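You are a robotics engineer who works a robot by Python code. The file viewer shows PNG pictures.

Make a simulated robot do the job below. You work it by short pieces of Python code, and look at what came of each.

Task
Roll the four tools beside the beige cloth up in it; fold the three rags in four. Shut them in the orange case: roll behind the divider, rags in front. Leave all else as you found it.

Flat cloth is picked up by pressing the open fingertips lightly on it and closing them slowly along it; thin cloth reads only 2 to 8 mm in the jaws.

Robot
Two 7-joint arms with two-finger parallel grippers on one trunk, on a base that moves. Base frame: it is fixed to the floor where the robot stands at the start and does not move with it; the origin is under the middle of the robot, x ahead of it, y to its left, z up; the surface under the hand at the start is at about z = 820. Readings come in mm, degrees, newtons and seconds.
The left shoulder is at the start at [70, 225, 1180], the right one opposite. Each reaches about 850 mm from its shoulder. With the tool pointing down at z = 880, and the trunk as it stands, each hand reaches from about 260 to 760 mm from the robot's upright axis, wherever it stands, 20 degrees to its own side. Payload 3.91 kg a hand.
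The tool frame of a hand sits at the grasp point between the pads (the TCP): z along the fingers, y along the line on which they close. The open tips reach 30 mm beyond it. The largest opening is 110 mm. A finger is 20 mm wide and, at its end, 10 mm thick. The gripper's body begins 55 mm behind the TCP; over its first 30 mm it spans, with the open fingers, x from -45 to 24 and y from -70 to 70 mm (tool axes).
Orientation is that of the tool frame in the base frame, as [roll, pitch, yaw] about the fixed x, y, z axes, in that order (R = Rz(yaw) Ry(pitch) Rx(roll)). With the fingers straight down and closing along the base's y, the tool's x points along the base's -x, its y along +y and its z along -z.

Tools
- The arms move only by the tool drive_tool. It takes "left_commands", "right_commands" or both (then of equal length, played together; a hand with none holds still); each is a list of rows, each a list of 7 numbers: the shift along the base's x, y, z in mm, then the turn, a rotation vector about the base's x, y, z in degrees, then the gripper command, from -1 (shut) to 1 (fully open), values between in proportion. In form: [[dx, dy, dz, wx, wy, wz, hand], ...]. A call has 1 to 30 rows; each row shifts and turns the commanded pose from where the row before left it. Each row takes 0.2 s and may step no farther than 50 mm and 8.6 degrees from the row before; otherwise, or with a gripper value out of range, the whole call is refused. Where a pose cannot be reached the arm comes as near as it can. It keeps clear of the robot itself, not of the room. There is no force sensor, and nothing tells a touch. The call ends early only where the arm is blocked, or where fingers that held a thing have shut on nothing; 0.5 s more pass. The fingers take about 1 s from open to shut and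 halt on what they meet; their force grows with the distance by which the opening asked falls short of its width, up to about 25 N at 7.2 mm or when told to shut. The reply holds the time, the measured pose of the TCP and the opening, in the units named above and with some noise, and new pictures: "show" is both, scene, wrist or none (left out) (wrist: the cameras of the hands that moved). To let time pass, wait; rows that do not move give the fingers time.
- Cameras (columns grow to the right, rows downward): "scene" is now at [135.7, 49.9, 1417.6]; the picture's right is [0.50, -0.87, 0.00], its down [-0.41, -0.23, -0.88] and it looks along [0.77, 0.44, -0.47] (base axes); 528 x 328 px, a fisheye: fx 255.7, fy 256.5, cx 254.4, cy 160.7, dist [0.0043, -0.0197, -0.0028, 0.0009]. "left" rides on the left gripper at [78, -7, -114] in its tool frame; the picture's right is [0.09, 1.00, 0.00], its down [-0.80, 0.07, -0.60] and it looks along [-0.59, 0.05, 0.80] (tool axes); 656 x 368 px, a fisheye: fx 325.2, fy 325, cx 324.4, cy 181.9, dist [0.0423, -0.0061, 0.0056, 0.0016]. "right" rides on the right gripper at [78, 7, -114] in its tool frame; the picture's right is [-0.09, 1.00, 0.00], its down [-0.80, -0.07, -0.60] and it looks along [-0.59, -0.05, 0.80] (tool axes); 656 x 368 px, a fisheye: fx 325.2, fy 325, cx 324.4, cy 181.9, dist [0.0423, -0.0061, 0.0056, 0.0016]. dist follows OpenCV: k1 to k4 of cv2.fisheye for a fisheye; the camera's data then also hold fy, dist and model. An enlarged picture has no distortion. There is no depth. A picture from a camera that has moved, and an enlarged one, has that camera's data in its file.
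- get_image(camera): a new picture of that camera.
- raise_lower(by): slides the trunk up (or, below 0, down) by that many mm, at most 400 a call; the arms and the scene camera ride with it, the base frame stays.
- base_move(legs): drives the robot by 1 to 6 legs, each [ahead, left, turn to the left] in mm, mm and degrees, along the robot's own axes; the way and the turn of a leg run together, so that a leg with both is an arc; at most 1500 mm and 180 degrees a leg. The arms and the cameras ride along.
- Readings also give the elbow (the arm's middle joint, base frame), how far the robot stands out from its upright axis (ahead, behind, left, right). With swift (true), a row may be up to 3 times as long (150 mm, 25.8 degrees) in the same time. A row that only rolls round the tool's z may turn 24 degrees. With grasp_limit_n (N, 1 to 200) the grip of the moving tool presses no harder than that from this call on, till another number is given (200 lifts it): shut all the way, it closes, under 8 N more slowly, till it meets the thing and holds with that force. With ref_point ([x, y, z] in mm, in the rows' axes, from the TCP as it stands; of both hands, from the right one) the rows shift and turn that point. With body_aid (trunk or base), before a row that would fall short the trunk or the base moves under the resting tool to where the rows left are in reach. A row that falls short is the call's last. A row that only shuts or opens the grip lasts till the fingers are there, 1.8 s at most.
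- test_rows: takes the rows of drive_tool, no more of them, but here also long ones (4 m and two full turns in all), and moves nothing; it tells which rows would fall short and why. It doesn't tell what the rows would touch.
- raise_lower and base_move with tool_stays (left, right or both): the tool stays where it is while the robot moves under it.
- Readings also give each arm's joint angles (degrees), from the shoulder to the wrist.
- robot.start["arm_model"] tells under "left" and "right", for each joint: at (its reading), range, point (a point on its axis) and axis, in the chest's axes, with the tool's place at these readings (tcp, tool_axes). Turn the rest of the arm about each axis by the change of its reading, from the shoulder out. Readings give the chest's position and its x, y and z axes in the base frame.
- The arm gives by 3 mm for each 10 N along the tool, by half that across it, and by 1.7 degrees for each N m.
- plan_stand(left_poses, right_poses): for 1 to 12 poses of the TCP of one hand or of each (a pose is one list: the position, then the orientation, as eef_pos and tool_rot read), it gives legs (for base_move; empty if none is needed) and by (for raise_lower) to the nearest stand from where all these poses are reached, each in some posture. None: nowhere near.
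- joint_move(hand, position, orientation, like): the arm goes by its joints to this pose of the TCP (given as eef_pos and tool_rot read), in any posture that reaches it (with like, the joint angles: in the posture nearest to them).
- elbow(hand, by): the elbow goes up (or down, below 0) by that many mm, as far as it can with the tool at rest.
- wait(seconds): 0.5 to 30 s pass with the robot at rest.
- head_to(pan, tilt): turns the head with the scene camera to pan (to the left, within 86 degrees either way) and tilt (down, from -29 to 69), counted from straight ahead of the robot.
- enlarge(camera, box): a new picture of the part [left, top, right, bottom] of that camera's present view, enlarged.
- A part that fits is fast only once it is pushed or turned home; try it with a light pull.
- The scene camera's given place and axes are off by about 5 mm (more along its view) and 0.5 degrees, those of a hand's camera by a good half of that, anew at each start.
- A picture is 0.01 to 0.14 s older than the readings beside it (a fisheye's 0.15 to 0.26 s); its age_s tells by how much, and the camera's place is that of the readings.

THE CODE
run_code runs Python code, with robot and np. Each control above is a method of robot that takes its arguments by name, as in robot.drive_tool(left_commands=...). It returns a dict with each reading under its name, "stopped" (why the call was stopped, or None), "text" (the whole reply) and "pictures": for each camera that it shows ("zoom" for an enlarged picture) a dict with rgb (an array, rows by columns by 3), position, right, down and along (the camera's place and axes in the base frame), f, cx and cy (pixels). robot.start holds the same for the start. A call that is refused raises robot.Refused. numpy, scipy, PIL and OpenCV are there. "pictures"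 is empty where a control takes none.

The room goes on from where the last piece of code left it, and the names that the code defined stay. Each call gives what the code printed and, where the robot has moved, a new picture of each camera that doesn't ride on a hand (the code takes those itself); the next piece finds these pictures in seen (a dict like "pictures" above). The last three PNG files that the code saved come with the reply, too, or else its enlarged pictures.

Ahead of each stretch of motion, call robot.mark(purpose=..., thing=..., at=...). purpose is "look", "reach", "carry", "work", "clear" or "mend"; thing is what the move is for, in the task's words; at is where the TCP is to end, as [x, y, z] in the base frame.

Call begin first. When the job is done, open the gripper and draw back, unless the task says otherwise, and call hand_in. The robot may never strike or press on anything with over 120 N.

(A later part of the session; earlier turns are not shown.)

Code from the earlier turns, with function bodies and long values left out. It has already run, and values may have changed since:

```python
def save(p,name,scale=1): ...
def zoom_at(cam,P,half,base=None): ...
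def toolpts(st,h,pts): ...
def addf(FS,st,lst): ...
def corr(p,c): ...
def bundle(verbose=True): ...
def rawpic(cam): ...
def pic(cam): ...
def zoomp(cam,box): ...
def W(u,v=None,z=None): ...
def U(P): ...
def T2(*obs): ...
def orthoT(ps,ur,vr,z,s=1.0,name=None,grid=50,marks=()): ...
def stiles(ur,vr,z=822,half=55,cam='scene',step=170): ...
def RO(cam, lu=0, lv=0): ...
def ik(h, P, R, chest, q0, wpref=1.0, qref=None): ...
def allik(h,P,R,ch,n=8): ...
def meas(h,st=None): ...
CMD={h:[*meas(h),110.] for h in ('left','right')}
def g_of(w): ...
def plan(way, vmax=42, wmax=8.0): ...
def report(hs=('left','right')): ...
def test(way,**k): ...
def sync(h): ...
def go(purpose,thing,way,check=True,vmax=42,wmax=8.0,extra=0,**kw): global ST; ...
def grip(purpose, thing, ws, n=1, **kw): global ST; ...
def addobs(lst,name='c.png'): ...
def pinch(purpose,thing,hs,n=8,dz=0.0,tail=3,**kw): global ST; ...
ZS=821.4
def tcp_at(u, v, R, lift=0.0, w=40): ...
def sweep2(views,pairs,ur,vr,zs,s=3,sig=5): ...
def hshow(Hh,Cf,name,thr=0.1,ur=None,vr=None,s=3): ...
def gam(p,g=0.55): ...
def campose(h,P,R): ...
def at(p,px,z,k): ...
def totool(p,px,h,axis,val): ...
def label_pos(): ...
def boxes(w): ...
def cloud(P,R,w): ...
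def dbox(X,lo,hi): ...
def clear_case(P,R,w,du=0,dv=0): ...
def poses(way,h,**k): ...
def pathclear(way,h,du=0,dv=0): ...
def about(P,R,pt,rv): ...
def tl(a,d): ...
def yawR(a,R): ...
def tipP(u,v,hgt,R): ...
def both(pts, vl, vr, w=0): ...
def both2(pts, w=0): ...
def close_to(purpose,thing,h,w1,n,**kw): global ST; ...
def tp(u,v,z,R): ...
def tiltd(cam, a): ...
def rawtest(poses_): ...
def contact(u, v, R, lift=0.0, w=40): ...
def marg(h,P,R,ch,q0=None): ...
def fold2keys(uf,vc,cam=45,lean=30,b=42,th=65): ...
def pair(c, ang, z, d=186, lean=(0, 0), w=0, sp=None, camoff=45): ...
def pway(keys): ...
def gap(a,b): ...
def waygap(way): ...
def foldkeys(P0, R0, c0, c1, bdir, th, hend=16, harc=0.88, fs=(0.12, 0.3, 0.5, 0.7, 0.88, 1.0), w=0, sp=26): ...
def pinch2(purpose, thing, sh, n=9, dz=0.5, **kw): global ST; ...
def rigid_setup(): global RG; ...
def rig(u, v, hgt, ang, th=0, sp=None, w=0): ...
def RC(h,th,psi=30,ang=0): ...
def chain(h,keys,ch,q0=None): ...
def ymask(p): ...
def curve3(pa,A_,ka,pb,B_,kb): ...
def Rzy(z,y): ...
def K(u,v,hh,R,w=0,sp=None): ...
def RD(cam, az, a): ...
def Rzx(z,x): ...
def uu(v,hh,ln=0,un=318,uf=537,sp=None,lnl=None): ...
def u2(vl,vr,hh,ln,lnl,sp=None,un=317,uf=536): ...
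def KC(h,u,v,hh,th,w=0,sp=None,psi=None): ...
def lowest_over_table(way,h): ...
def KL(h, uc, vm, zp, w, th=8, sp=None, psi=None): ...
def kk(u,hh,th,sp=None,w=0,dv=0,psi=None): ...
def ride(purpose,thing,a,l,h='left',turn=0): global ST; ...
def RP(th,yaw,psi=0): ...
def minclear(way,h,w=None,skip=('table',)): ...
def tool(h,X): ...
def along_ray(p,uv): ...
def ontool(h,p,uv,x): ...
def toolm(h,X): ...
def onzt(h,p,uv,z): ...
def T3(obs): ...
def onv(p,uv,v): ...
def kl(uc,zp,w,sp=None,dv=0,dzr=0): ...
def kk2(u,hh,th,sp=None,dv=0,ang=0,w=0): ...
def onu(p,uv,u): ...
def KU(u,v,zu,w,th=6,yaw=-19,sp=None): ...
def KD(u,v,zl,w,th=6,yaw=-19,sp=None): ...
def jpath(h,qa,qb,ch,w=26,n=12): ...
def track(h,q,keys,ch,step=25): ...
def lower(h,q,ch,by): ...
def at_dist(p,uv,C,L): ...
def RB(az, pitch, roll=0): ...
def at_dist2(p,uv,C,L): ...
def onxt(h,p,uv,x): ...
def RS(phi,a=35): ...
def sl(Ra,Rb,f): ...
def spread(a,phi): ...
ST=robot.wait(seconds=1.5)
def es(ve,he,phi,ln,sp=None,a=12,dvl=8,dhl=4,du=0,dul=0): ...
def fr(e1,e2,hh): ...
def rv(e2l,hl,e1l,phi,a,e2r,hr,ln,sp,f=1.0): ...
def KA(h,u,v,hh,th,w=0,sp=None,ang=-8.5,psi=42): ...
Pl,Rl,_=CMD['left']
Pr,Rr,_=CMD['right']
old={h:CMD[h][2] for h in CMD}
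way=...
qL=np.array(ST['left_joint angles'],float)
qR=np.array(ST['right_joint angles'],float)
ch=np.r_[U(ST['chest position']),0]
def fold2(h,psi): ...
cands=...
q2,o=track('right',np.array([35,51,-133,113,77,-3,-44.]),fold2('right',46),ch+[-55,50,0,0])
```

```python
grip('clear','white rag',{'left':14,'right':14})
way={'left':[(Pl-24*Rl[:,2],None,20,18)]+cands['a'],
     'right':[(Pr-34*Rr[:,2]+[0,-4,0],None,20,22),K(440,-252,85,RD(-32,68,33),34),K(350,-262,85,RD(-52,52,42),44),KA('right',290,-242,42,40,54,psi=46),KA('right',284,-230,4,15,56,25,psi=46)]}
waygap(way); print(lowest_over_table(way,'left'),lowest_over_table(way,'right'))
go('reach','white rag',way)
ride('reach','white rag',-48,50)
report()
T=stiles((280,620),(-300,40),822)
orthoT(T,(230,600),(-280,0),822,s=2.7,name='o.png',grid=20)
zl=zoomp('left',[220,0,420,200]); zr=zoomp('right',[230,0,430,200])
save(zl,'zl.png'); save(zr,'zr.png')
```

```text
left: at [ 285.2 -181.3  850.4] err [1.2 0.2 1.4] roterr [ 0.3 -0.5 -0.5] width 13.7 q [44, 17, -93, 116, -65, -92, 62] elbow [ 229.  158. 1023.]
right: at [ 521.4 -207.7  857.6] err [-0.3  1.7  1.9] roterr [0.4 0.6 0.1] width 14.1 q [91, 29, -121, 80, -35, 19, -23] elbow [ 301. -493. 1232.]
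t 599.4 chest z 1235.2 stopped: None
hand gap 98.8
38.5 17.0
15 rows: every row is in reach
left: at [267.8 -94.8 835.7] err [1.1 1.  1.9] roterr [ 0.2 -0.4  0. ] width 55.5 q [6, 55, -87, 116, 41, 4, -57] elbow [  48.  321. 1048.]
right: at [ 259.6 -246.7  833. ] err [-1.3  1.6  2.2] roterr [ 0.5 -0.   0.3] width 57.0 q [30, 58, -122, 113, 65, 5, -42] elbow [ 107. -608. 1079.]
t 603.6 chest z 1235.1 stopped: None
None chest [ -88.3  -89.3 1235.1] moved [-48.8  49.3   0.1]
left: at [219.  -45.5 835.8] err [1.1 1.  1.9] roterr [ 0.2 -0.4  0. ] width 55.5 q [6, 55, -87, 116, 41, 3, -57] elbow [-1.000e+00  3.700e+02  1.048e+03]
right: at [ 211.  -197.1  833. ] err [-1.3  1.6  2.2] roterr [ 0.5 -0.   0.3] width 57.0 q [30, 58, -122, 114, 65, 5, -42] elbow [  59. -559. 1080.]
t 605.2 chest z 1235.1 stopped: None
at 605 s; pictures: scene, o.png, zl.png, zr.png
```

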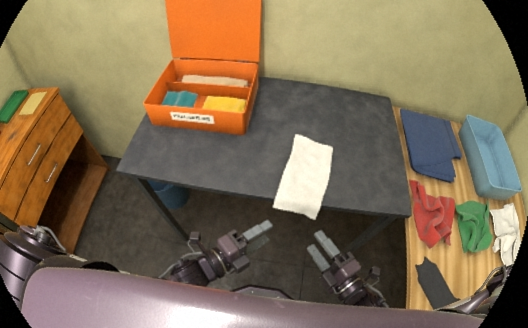

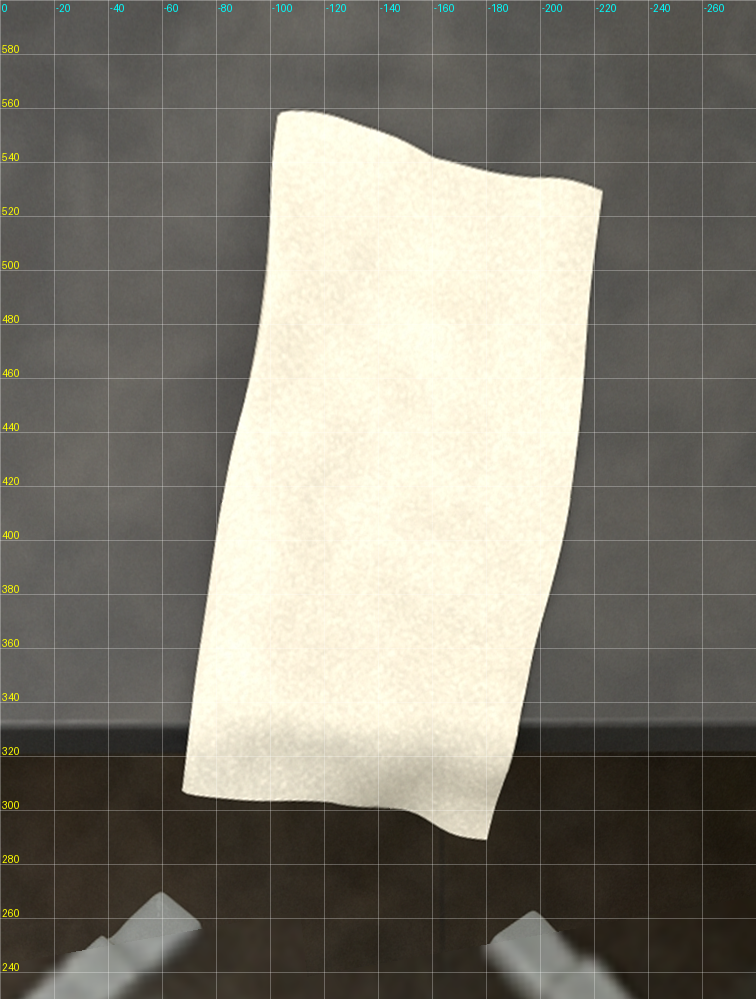

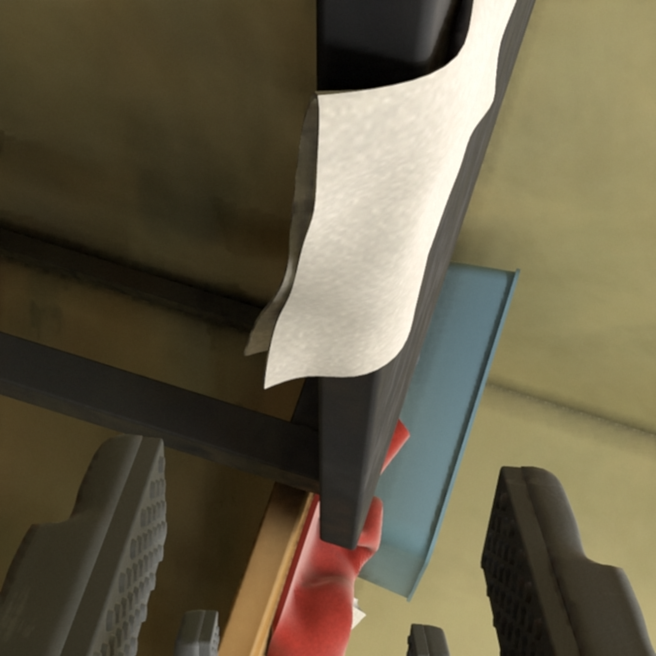

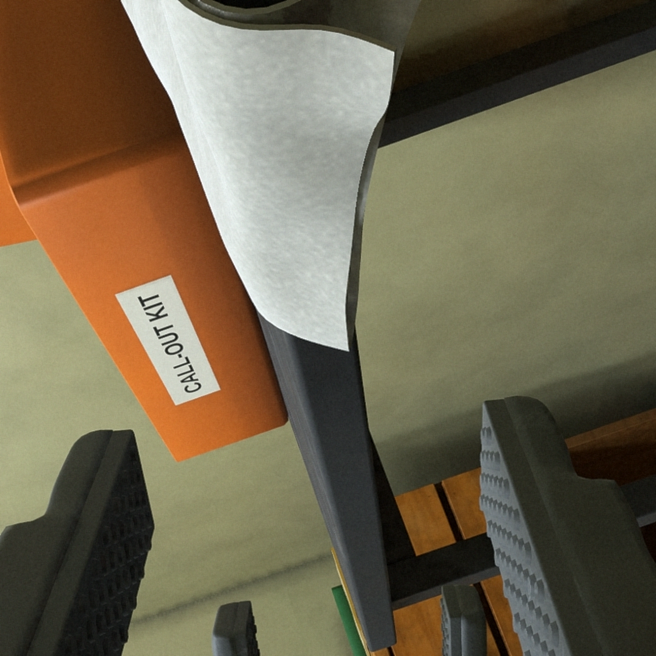

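```python
print('crease corner',T3([(zl,(316,95)),(zr,(349,350))]))
print('top corner',T3([(zl,(264,388)),(zr,(394,52))]))
print('lower corner',[onv(zl,(244,355),v) for v in (-178,-185)])
curve3(zl,[(317,150),(313,210),(298,265),(278,320)],1,zr,[(349,350),(346,300),(352,240),(360,180),(375,130),(388,100),(394,52)],1)
print('lower'); curve3(zl,[(300,150),(293,210),(283,280),(260,315)],1,zr,[(356,320),(360,240),(372,170),(388,110),(402,60),(422,0)],1)
```

```text
crease corner (array([318.8, -67. , 800.9]), [0.8, 0.8])
top corner (array([ 306.6, -185.6,  787.2]), [1.3, 1.3])
lower corner [array([ 312.3, -178. ,  780.6]), array([ 315.4, -185. ,  779. ])]
(317, 150) [349. 350.] [314. -76. 802.] 1.2
(313, 210) [349. 350.] [308. -87. 804.] 1.2
(298, 265) [346. 295.] [ 309. -111.  801.] 0.0
(278, 320) [361. 176.] [ 312. -149.  793.] 0.0
lower
(300, 150) [356. 320.] [318. -83. 798.] 0.8
(293, 210) [356. 320.] [311. -94. 799.] 0.3
(283, 280) [359. 267.] [ 309. -121.  796.] 0.0
(260, 315) [383. 128.] [ 316. -156.  786.] 0.0
at 605 s; pictures: none, as the robot has not moved
```

```python
def KLa(h,uc,vm,zp,w,sp=None,th=8):
    R=RC(h,th,32 if h=='left' else 46,-8.5); s=-1 if R[2,1]>0 else 1
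    P=np.array([uc,0,zp])-R@np.array([10,s*w/2,30]); P[1]=vm-30*R[1,2]
    return (P,R,w,sp)
def kl2(ul,zl_,wl,ur,zr_,wr,sp,dv=0): return [KLa('left',ul,-100+dv,zl_,wl,sp),KLa('right',ur,-150-dv,zr_,wr,sp)]
way=pway([kl2(285,787,60,285,772,76,14,dv=22),kl2(312,786,60,312,770,76,14,dv=10),kl2(335,786,60,338,770,76,12),kl2(332,792,58,336,779,72,7),kl2(330.5,798,56,327,787,68,8),kl2(329,805,54,320,797,62,9),kl2(328,811,50,316,808,54,9)])
waygap(way); print(lowest_over_table(way,'left'),lowest_over_table(way,'right'))
go('reach','white rag',way,extra=1)
zl=zoomp('left',[230,20,430,220]); zr=zoomp('right',[230,10,430,210])
save(zl,'zl.png'); save(zr,'zr.png')
zs=zoom_at('scene',W(320,-125,820),42); save(zs,'zs.png')
```

```text
hand gap 34.6
1.8 9.8
13 rows: every row is in reach
left: at [304.  -79.7 841.8] err [1.6 0.9 1.8] roterr [ 0.3 -0.4  0.2] width 50.2 q [12, 44, -82, 106, 38, 2, -56] elbow [  30.  331. 1012.]
right: at [ 288.5 -167.1  840.5] err [-1.6  1.2  1.9] roterr [0.6 0.3 0.4] width 54.3 q [34, 51, -115, 107, 61, 1, -41] elbow [  88. -536. 1064.]
t 608.4 chest z 1235.6 stopped: None
at 608 s; pictures: scene, zl.png, zr.png, zs.png
```

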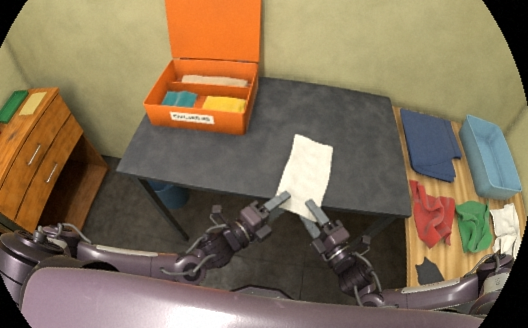

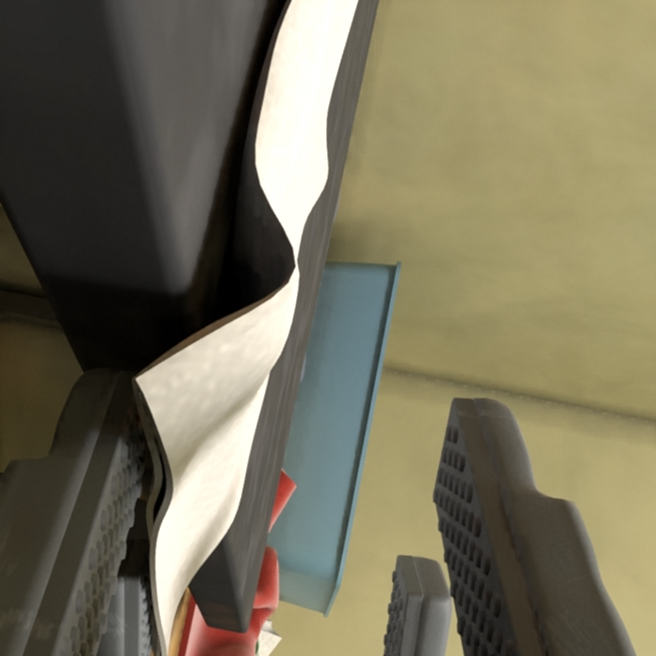

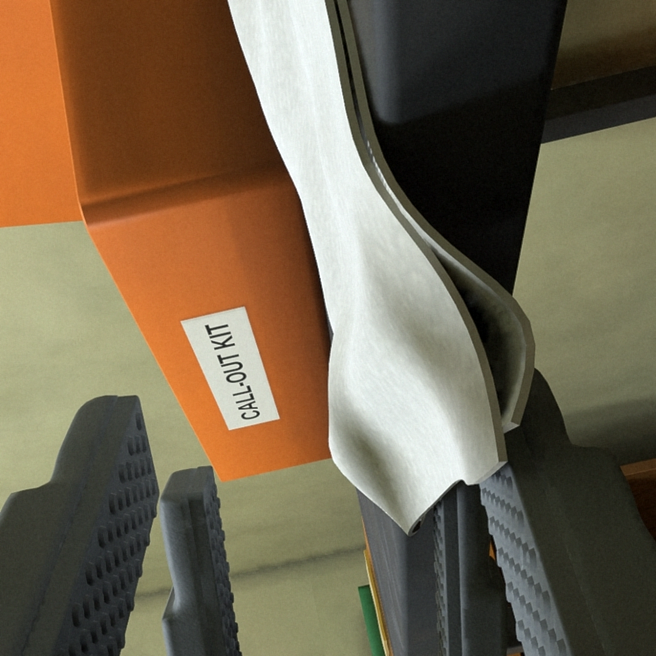

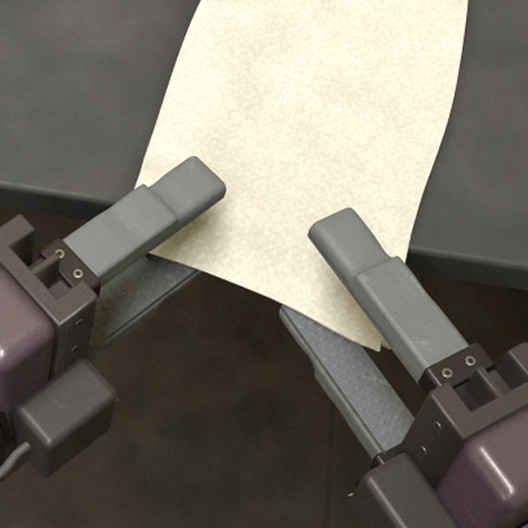

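```python
way=pway([kl2(325,818,40,317,816,42,6),kl2(325,820,24,320,819.5,24,6),kl2(326,819.5,4,321,819.5,4,6)])
go('reach','white rag',way)
grip('reach','white rag',{'left':0,'right':0})
zl=zoomp('left',[230,20,430,220]); zr=zoomp('right',[230,10,430,210])
save(zl,'zl.png'); save(zr,'zr.png')
T=stiles((280,620),(-300,40),822)
orthoT(T,(230,600),(-280,0),822,s=2.7,name='o.png',grid=20)
for h in ('left','right'): print((CMD[h][0]+30*CMD[h][1][:,2]-[0,0,ZS]).round(1))
```

```text
4 rows: every row is in reach
left: at [298.1 -79.8 827.7] err [0.8 0.7 1.9] roterr [-0.  -0.5  0.1] width 3.4 q [11, 43, -82, 104, 38, 4, -56] elbow [  26.  325. 1007.]
right: at [ 289.9 -166.7  828. ] err [-1.7  1.6  2.6] roterr [0.7 0.3 0.5] width 3.8 q [33, 50, -114, 104, 61, 2, -40] elbow [  89. -530. 1057.]
t 610.1 chest z 1235.6 stopped: None
left: at [298.2 -79.7 827.8] err [0.9 0.8 2. ] roterr [ 0.1 -0.4  0.1] width 2.7 q [11, 43, -82, 104, 38, 4, -56] elbow [  26.  326. 1007.]
right: at [ 289.8 -167.   827.2] err [-1.9  1.3  1.8] roterr [ 0.8 -0.1  0.4] width 2.7 q [33, 49, -114, 103, 62, 2, -40] elbow [  88. -530. 1056.]
t 610.9 chest z 1235.6 stopped: None
[ 319.8 -100.     0.8]
[ 315.3 -150.     1.1]
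at 611 s; pictures: scene, zl.png, zr.png, o.png
```

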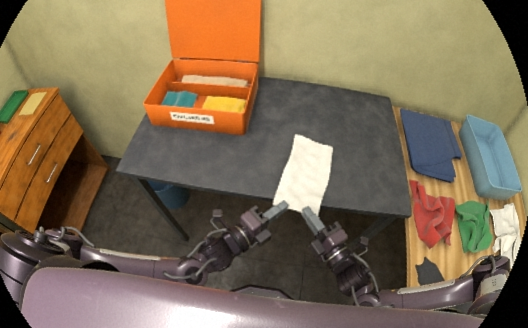

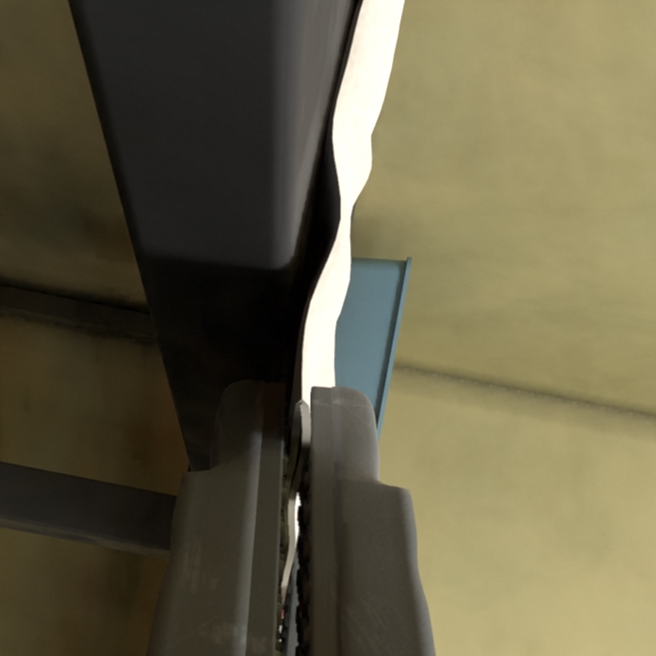

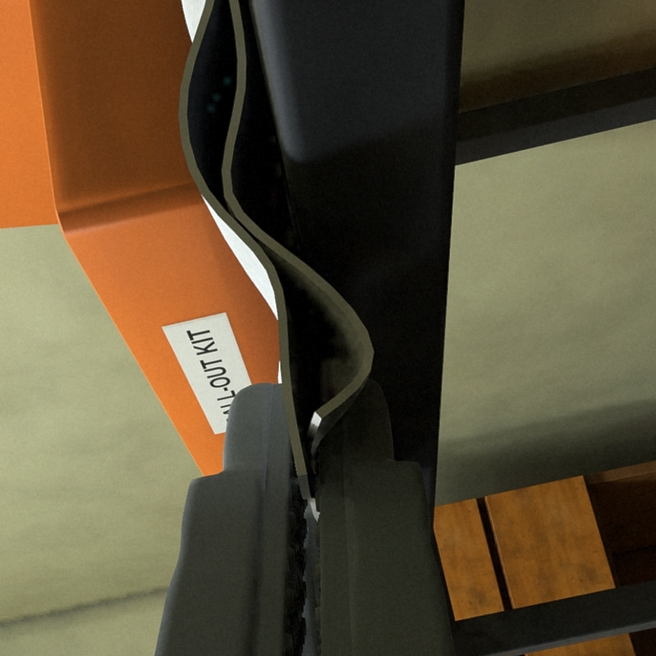

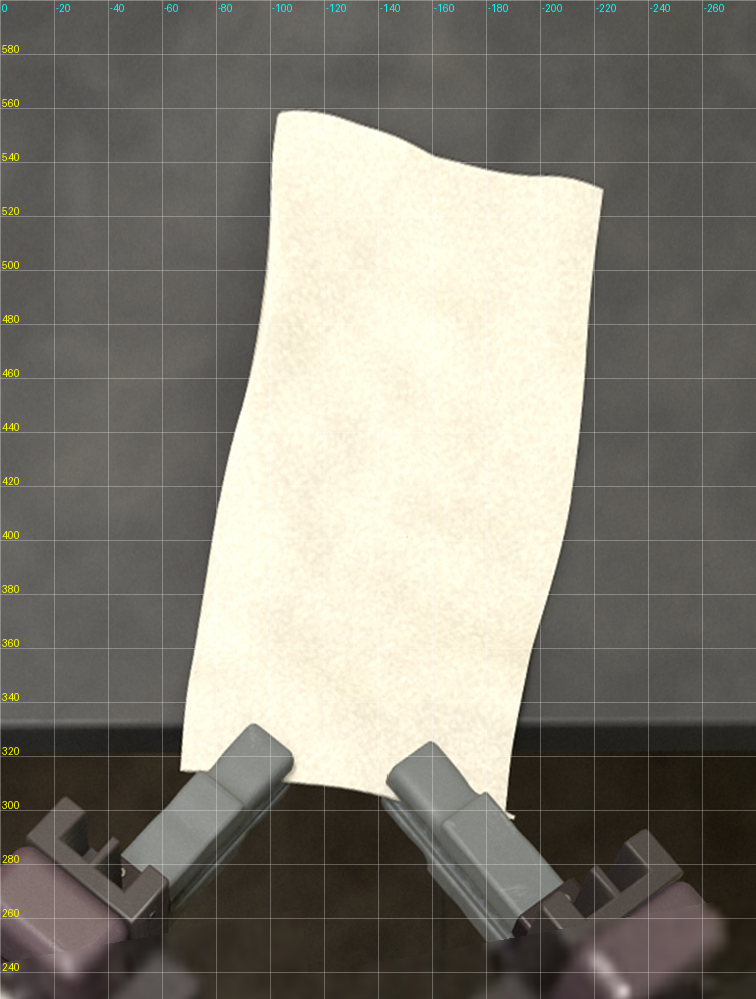

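```python
def kw(u,hh,th,sp=None,dv=0,ang=-8.5,w=0):
    vc=-125-(u-317.5)*0.149+dv; a=np.radians(ang)
    return [KA('left',u-25.2*np.sin(a),vc+25.2*np.cos(a),hh,th,w,sp,ang,32),KA('right',u+25.2*np.sin(a),vc-25.2*np.cos(a),hh,th,w,sp,ang,46)]
over=[kw(254,88,46,20),kw(297,116,70,24),kw(350,108,98,28),kw(388,63,116,22),kw(398,19,126,15)]
pull=[kw(303,18,14,18),kw(276,44,22,22),kw(243,56,30,16)]
test(pway(pull+over))
go('work','white rag',pway(pull),extra=2)
T=stiles((280,620),(-300,40),822)
orthoT(T,(200,520),(-280,0),822,s=2.7,name='o.png',grid=20)
pl=pic('left'); pr=pic('right'); save(pl,'l.png',1.5); save(pr,'r.png',1.5)
```

```text
21 rows: every row is in reach
6 rows: every row is in reach
left: at [228.7 -69.6 891.3] err [1.5 0.4 1.2] roterr [ 0.1 -0.7  0.1] width 2.7 q [10, 58, -83, 133, 30, -23, -50] elbow [  12.  379. 1061.]
right: at [ 217.  -156.2  889.6] err [-1.2  1.3  1.8] roterr [ 0.8 -0.2  0.2] width 2.7 q [37, 64, -119, 132, 51, -12, -38] elbow [  62. -575. 1110.]
t 613.4 chest z 1235.2 stopped: None
at 614 s; pictures: scene, o.png, l.png, r.png
```

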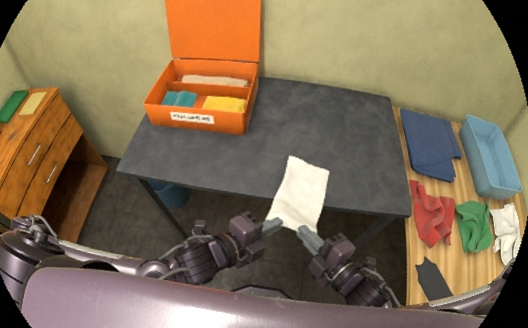

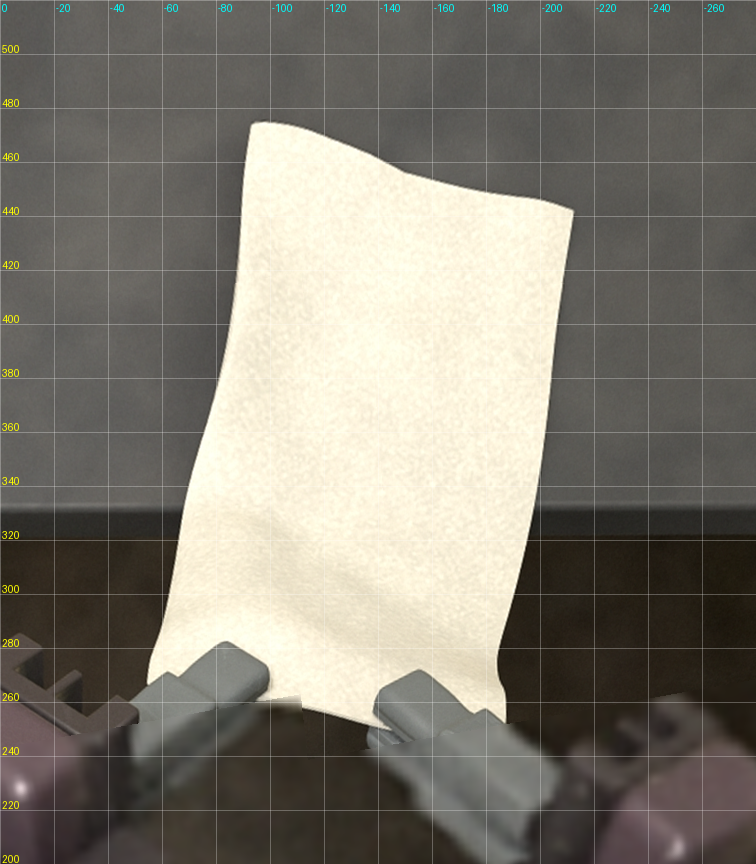

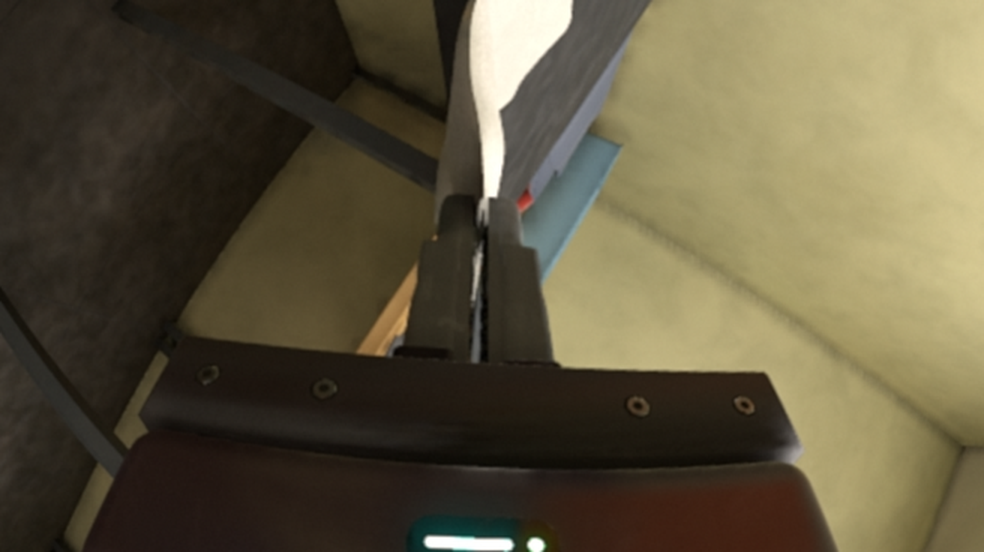

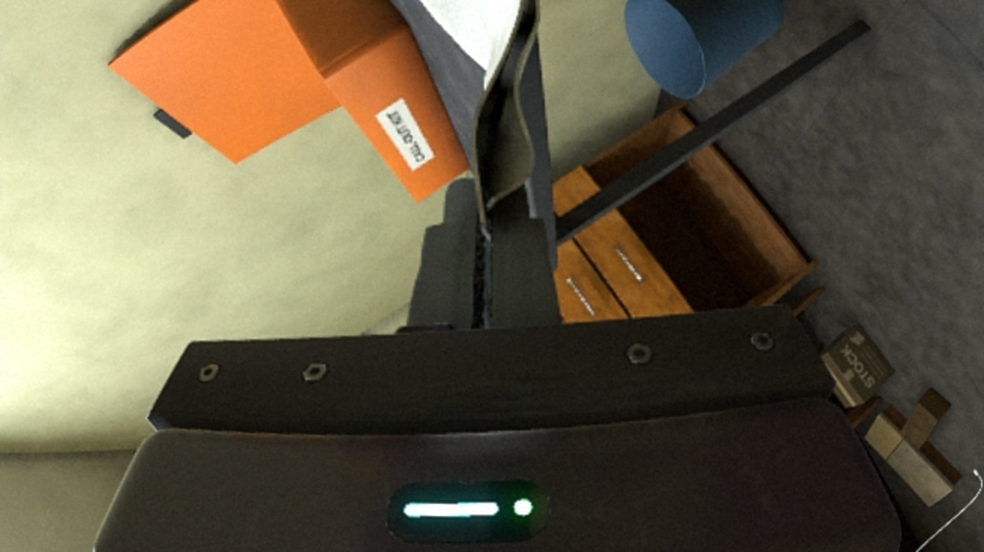

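```python
test(pway([kw(225,57,30,10)]+[kw(250,90,46,20)]+over[1:]))
go('work','white rag',pway([kw(225,57,30,10)]),extra=2)
T=stiles((280,620),(-300,40),822)
orthoT(T,(200,520),(-280,0),822,s=2.7,name='o.png',grid=20)
```

```text
17 rows: every row is in reach
2 rows: every row is in reach
left: at [211.6 -67.2 892.5] err [2.3 0.1 1.4] roterr [ 0.1 -0.7  0.1] width 2.7 q [8, 58, -84, 134, 33, -22, -54] elbow [   3.  382. 1064.]
right: at [ 199.9 -154.   890.1] err [-0.3  0.9  1.3] roterr [ 0.8 -0.2  0.2] width 2.7 q [34, 63, -120, 133, 53, -11, -42] elbow [  58. -574. 1105.]
t 614.6 chest z 1235.2 stopped: None
at 615 s; pictures: scene, o.png
```

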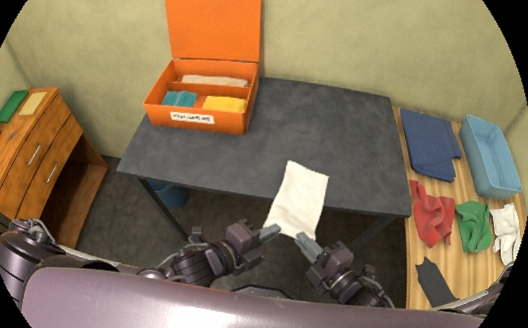

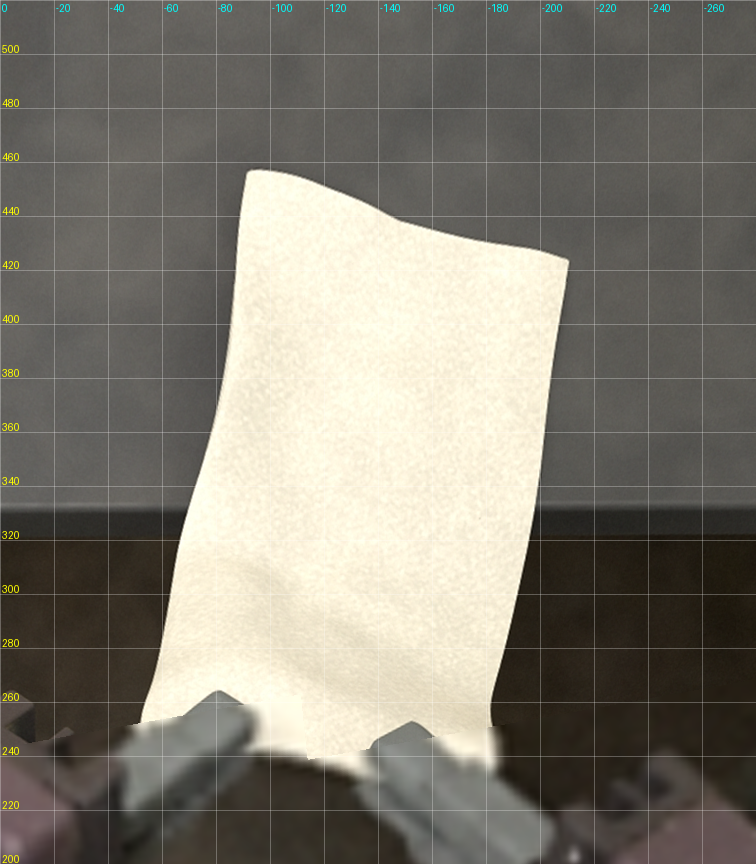

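```python
keys=[kw(214,57,30,8),kw(244,92,45,20),kw(294,120,70,24),kw(348,112,98,28,dv=-2,ang=-9.5),kw(390,64,116,22,dv=-4,ang=-10),kw(402,19,126,15,dv=-6,ang=-10.5)]
way=pway(keys); test(way); minclear(way,'left'); waygap(way); print(lowest_over_table(way,'left'),lowest_over_table(way,'right'))
```

```text
18 rows: every row is in reach
{'front': 18.5, 'rear': 207.4, 'right': 18.5, 'left': 337.0, 'div': 141.4, 'floor': 65.2, 'lid': 213.6, 'wall': 249.7, 'table': 10.0}
hand gap 35.0
10.0 8.4
at 615 s; pictures: scene
```

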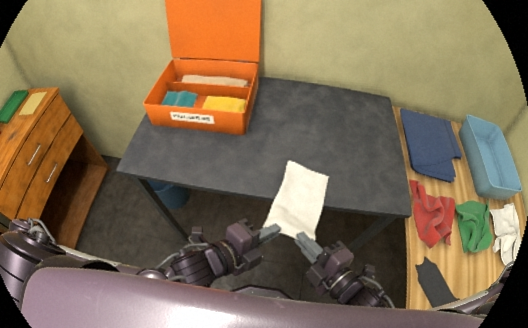

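```python
go('work','white rag',pway(keys[:5]),extra=1)
T=stiles((280,620),(-300,40),822)
orthoT(T,(250,520),(-280,0),822,s=2.7,name='o.png',grid=20)
pl=pic('left'); pr=pic('right'); save(pl,'l.png',1.5); save(pr,'r.png',1.5)
```

```text
14 rows: every row is in reach
left: at [ 409.9 -100.7  909.6] err [1.8 0.5 1.3] roterr [-0.3 -0.8 -0.3] width 2.7 q [82, 9, -98, 53, -78, 40, 41] elbow [ 275.  166. 1193.]
right: at [ 390.2 -186.3  905.7] err [-0.6  1.1  1.6] roterr [ 0.3  0.  -0.6] width 2.7 q [91, 48, -120, 92, -27, 41, 79] elbow [ 197. -522. 1228.]
t 619.1 chest z 1234.9 stopped: None
at 621 s; pictures: scene, o.png, l.png, r.png
```

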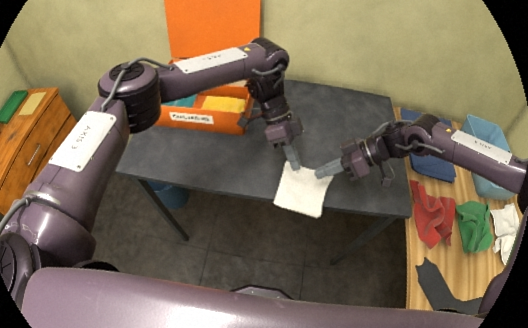

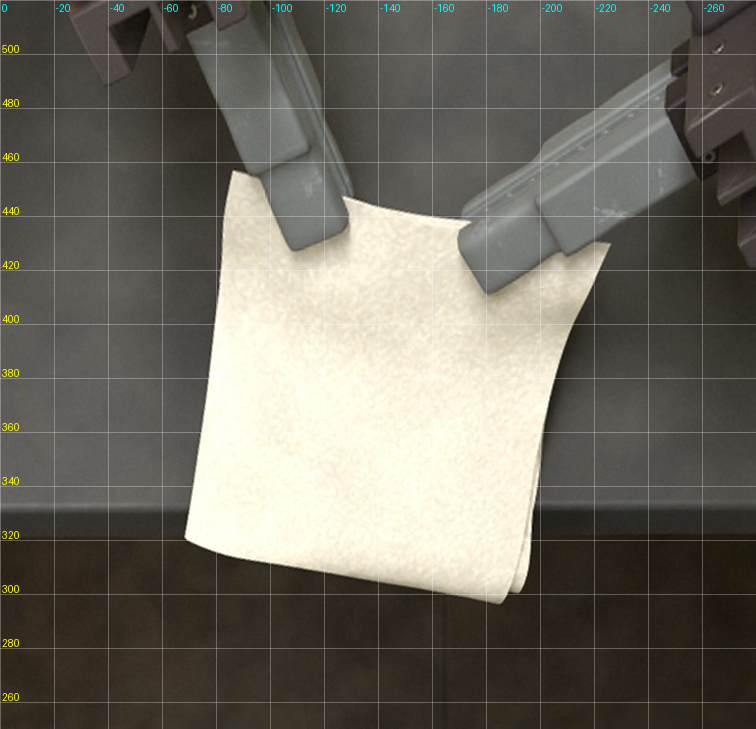

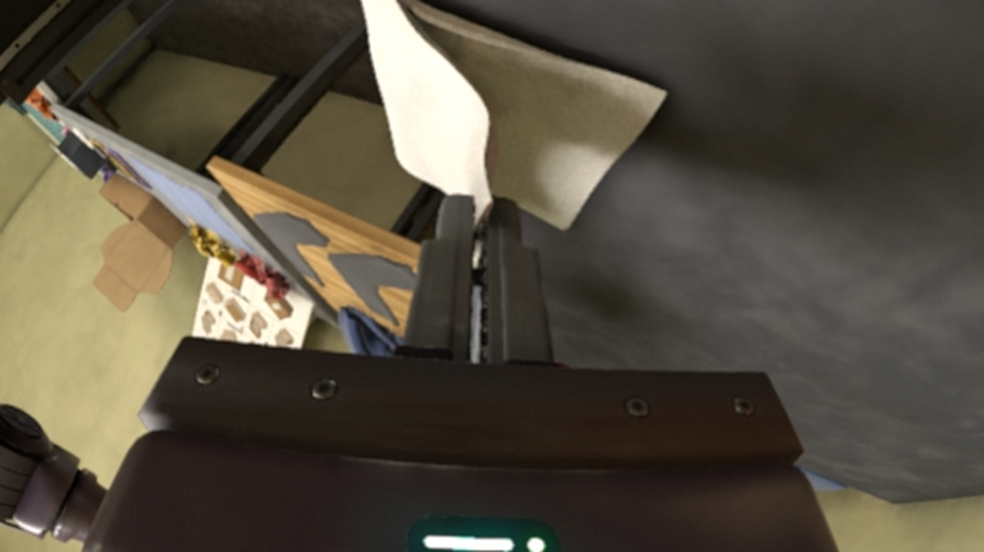

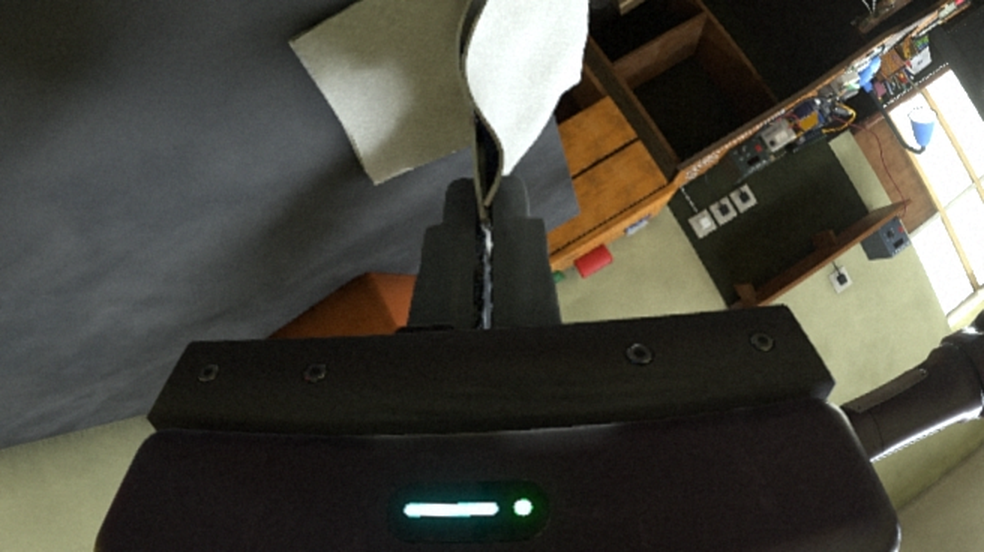

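```python
print('crease side',T3([(pl,np.array((667,92))/1.5),(pr,np.array((376,184))/1.5)]))
print('open side',T3([(pl,np.array((566,230))/1.5),(pr,np.array((289,42))/1.5)]))
```

```text
crease side (array([437.7, -91.2, 823.9]), [0.5, 0.5])
open side (array([ 405.5, -210.5,  821.8]), [0.2, 0.2])
at 621 s; pictures: none, as the robot has not moved
```

```python
way=pway([kw(404,19,126,13,dv=-8,ang=-12.5)]); assert minclear(way,'left')>10
go('work','white rag',way,extra=1)
pl=pic('left'); pr=pic('right'); save(pl,'l.png',1.5); save(pr,'r.png',1.5)
T=stiles((280,620),(-300,40),822)
orthoT(T,(250,520),(-280,0),822,s=2.7,name='o.png',grid=20)
Pl,Rl,_=CMD['left']; Pr,Rr,_=CMD['right']
for h in CMD: CMD[h][2]=12
way={'left':[(Pl-26*Rl[:,2],None,14,13),KA('left',418,-112,82,110,24,30,psi=28),KA('left',355,-112,110,75,40,40,psi=24),KA('left',288,-116,60,35,52,40,psi=20),KA('left',274,-118,2,15,56,25,psi=16)],
     'right':[(Pr-26*Rr[:,2],None,14,13),KA('right',412,-205,70,116,24,30,psi=40),KA('right',415,-245,108,100,30,40,psi=26),KC('right',420,-265,120,90,40,40,psi=15),KC('right',420,-265,120,90,40,40,psi=15)]}
waygap(way); print(lowest_over_table(way,'left'),lowest_over_table(way,'right')); minclear(way,'left'); test(way)
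for h in CMD: CMD[h][2]=0
```

```text
{'front': 20.1, 'rear': 202.0, 'right': 20.1, 'left': 338.2, 'div': 138.1, 'floor': 64.2, 'lid': 208.2, 'wall': 245.0, 'table': 10.0}
4 rows: every row is in reach
left: at [ 429.4 -109.2  862.9] err [ 1.9 -0.2  1.9] roterr [-0.2 -0.7 -0.1] width 2.7 q [81, -13, -144, 24, -52, 86, 54] elbow [ 262.   58. 1173.]
right: at [ 404.  -193.   858.6] err [-1.8  1.2  1.3] roterr [ 0.3 -0.3 -0.6] width 2.7 q [82, 41, -119, 78, -25, 50, 82] elbow [ 217. -497. 1194.]
t 624.3 chest z 1235.5 stopped: None
hand gap 50.8
13.4 10.7
{'front': 7.2, 'rear': 189.0, 'right': 7.2, 'left': 329.2, 'div': 133.7, 'floor': 63.1, 'lid': 193.5, 'wall': 229.4, 'table': -33.4}
17 rows: every row is in reach
at 624 s; pictures: scene, l.png, r.png, o.png
```

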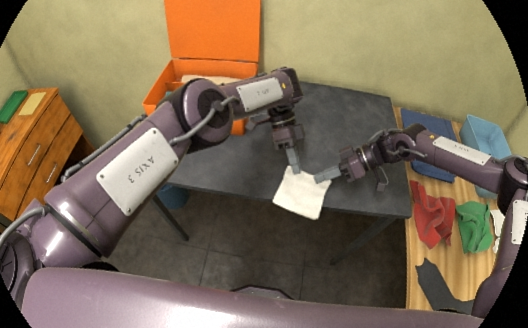

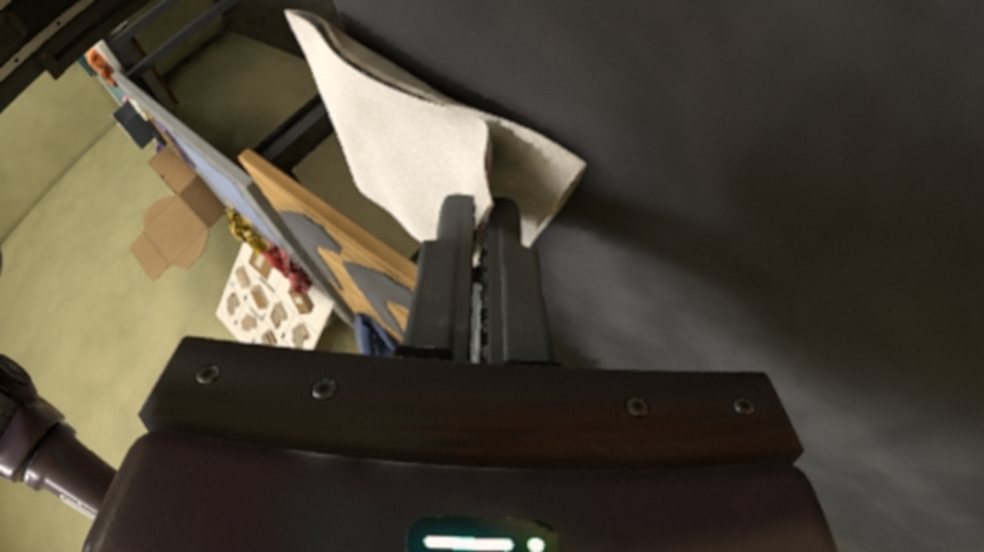

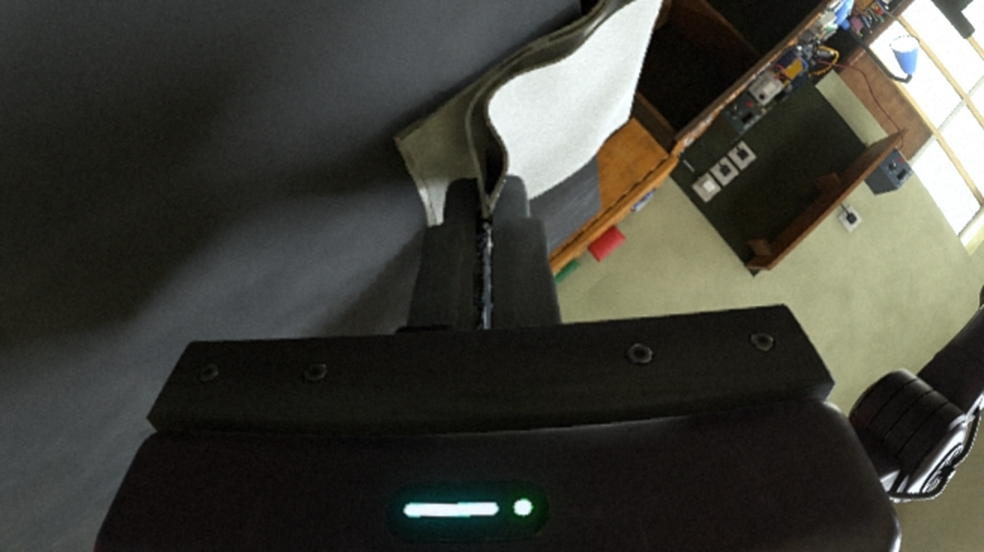

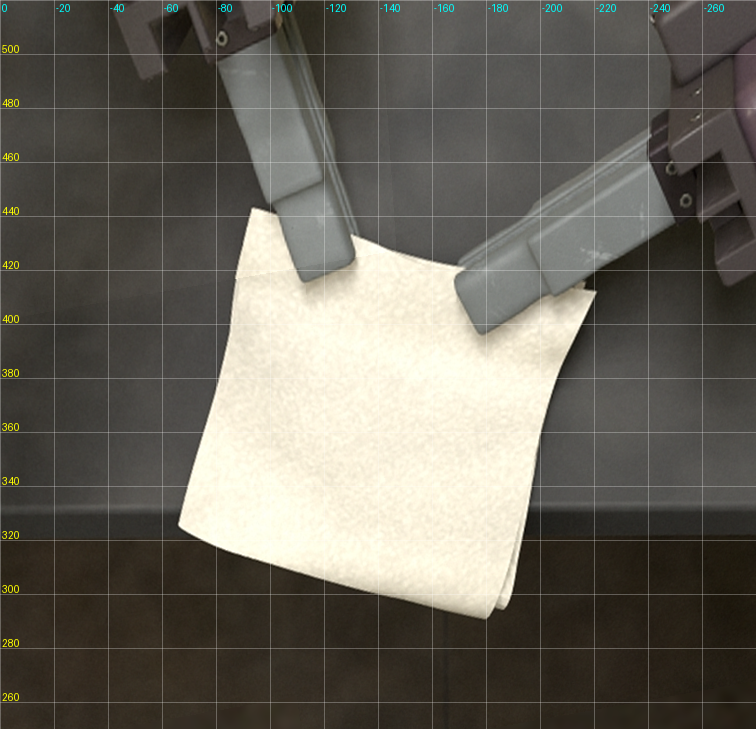

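```python
tl=Pl+30*Rl[:,2]-22*Rl[:,2]-[0,0,ZS]; print(tl)
for h in CMD: CMD[h][2]=12
way['left']=[KA('left',tl[0]-1,tl[1]-2,tl[2]+2,121,14,12,ang=-12.5,psi=29),KA('left',415,-120,82,104,24,30,ang=-12,psi=24),KA('left',355,-116,110,72,40,40,psi=22),KA('left',284,-118,58,35,52,40,psi=18),KA('left',272,-120,2,15,56,25,psi=14)]
waygap(way); c=minclear(way,'left'); ok=test(way)
for h in CMD: CMD[h][2]=0
if c>14 and ok:
    grip('clear','white rag',{'left':12,'right':12})
    go('clear','white rag',way,extra=1)
    T=stiles((280,620),(-300,40),822)
    orthoT(T,(250,520),(-280,0),822,s=2.7,name='o.png',grid=20)
    zl=zoomp('left',[200,0,450,250]); save(zl,'zl.png'); zr=zoom_at('right',W(360,-140,822),100); save(zr,'zr.png')
```

```text
[ 422.68397721 -112.27751444   34.09387708]
hand gap 48.7
{'front': 17.3, 'rear': 202.8, 'right': 17.3, 'left': 338.3, 'div': 144.9, 'floor': 69.4, 'lid': 207.8, 'wall': 245.0, 'table': -33.3}
16 rows: every row is in reach
left: at [ 429.4 -108.8  862.9] err [1.9 0.2 1.9] roterr [-0.2 -0.1 -0.2] width 12.5 q [80, -13, -145, 23, -50, 88, 55] elbow [ 262.   58. 1171.]
right: at [ 404.3 -193.2  858.7] err [-1.6  1.   1.4] roterr [ 0.2  0.3 -0.6] width 11.8 q [82, 41, -119, 78, -25, 51, 83] elbow [ 217. -496. 1194.]
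t 625.6 chest z 1235.4 stopped: None
16 rows: every row is in reach
left: at [ 246.7 -107.6  833.2] err [1.4 1.1 2.3] roterr [ 0.3 -0.6 -0. ] width 56.6 q [75, -8, -147, 109, -46, -107, 98] elbow [ 259.   84. 1141.]
right: at [ 418.7 -271.6  972. ] err [-1.3  1.2  1.6] roterr [ 0.6 -0.2 -0.3] width 39.9 q [115, 44, -126, 100, -55, 23, 58] elbow [ 192. -510. 1322.]
t 630.5 chest z 1235.4 stopped: None
at 630 s; pictures: scene, o.png, zl.png, zr.png
```

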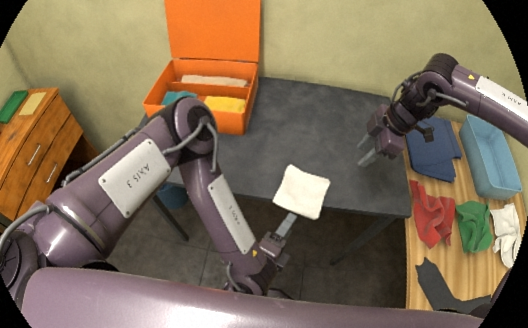

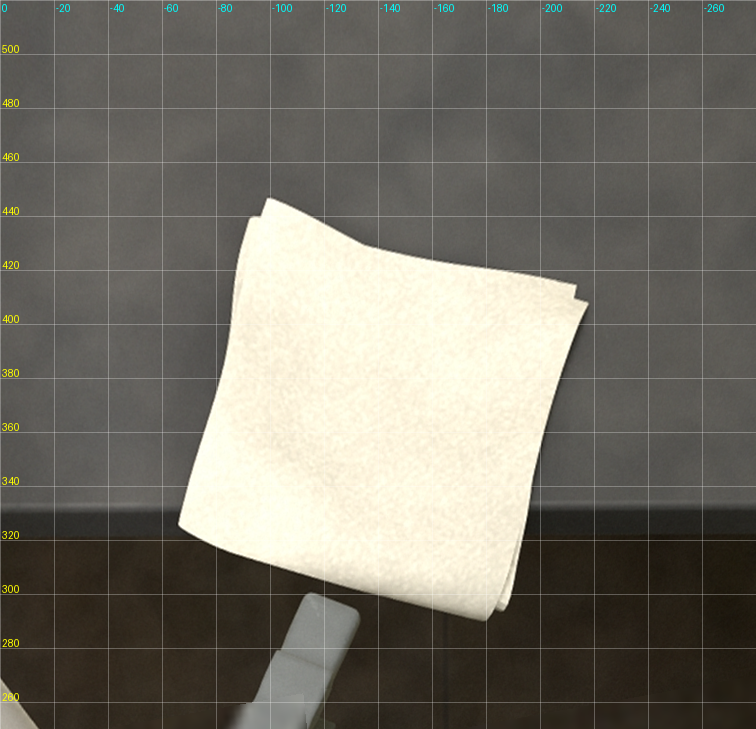

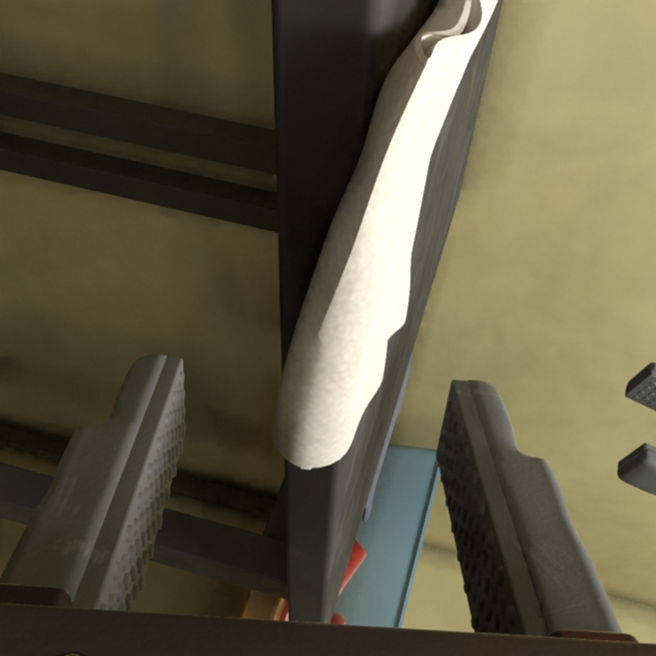

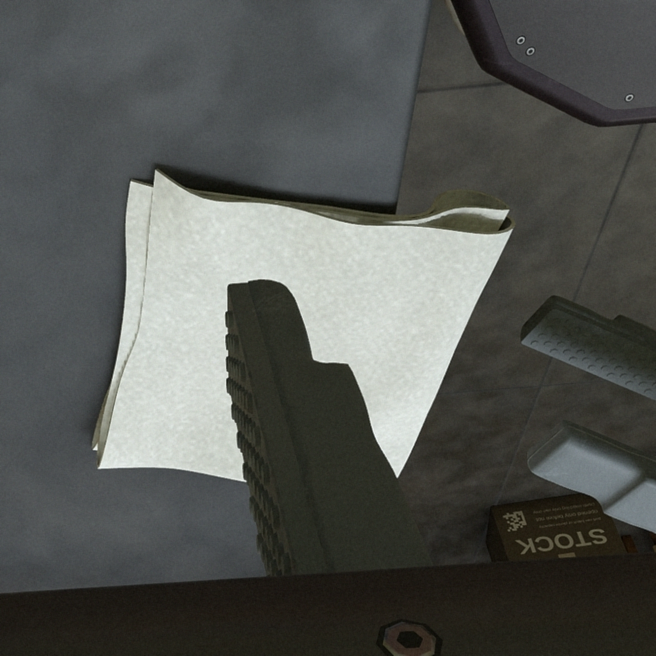

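```python
gr=[KL('left',302,-125,792,58,th=12,sp=16,psi=16),KL('left',327,-132,793,56,th=12,sp=12,psi=15),KL('left',328.5,-132,808,42,th=12,sp=8,psi=15),KL('left',330,-132,819.3,10,th=12,sp=5,psi=15)]
lift=[K(338,-126,40,RP(24,-22),0,16),K(370,-80,115,RP(40,-46),0,30),K(400,-10,195,RP(54,-70),0,34)]
test({'left':gr}); test({'left':gr+lift})
qL=np.array(ST['left_joint angles'],float); ch=np.r_[U(ST['chest position']),0]; print(ch)
q,o=track('left',qL,gr+lift,ch)
for x in o: print(x)
```

```text
7 rows: every row is in reach
17 rows: left hand would fall short: row 11, 12, 13, 14, 15, 16, 17 (row 11: joint 3 at its end (1 is at the shoulder); short by 15.0 mm and 5.0 degrees; another posture of the arm reaches the last pose; with body_aid the robot looks for a place from which the rows are in reach)
[ -85.1949391   -90.98501169 1235.4           0.        ]
(0, 2, [72, -7, -143, 102, -45, -106, 96], [258.0, 85.0, 1128.0])
(0, 4, [74, -8, -143, 99, -45, -102, 97], [261.0, 79.0, 1138.0])
(0, 5, [74, -7, -142, 101, -45, -102, 96], [263.0, 84.0, 1142.0])
(0, 5, [74, -7, -142, 100, -45, -102, 96], [262.0, 82.0, 1139.0])
(0, 5, [93, -7, -142, 115, -48, -82, 99], [278.0, 81.0, 1238.0])
(6, 0, [114, 37, -144, 129, 0, -30, 17], [213.0, 304.0, 1321.0])
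(0, 0, [137, 43, -147, 118, -18, 19, 7], [149.0, 327.0, 1391.0])
at 630 s; pictures: scene
```

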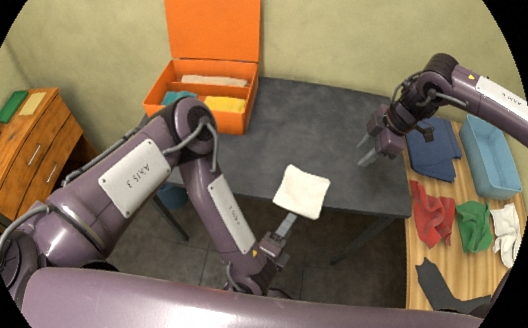

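```python
lay=[K(596,60,215,RP(58,-82)),K(604,112,190,RP(54,-90)),K(604,124,112,RP(52,-90)),K(604,146,72,RP(52,-90)),K(604,178,31,RP(54,-90)),K(604,220,90,RP(54,-90))]
for n,lift in {'a':[K(345,-130,36,RP(30,-15),0,14),K(375,-122,95,RP(55,-22),0,24),K(405,-85,160,RP(66,-46),0,28),K(420,-10,205,RP(62,-72),0,30)],
               'b':[K(350,-130,40,RP(34,-15),0,14),K(390,-125,100,RP(62,-18),0,24),K(420,-90,160,RP(72,-46),0,28),K(425,-10,205,RP(66,-72),0,30)]}.items():
    test({'left':gr+lift})
    q,o=track('left',qL,gr+lift,ch); print(n,[(x[0],x[1]) for x in o],q.round())
    q,o=track('left',q,lay,ch+[170,0,0,0]); print('  lay',[(x[0],x[1]) for x in o],q.round())
```

```text
20 rows: every row is in reach
a [(0, 2), (0, 4), (0, 5), (0, 5), (0, 9), (0, 23), (0, 28), (0, 32)] [ 117.   46. -115.  108.  -50.   20.   -3.]
  lay [(0, 27), (0, 21), (0, 19), (0, 17), (0, 14), (0, 10)] [ 109.   57. -137.   79.  -44.   49.  -59.]
22 rows: every row is in reach
b [(0, 2), (0, 4), (0, 5), (0, 5), (0, 9), (0, 19), (0, 20), (0, 22)] [ 111.   43. -107.  104.  -59.   18.   -6.]
  lay [(0, 26), (0, 26), (0, 29), (0, 27), (0, 24), (0, 21)] [ 103.   59. -126.   77.  -52.   46.  -64.]
at 630 s; pictures: scene
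```

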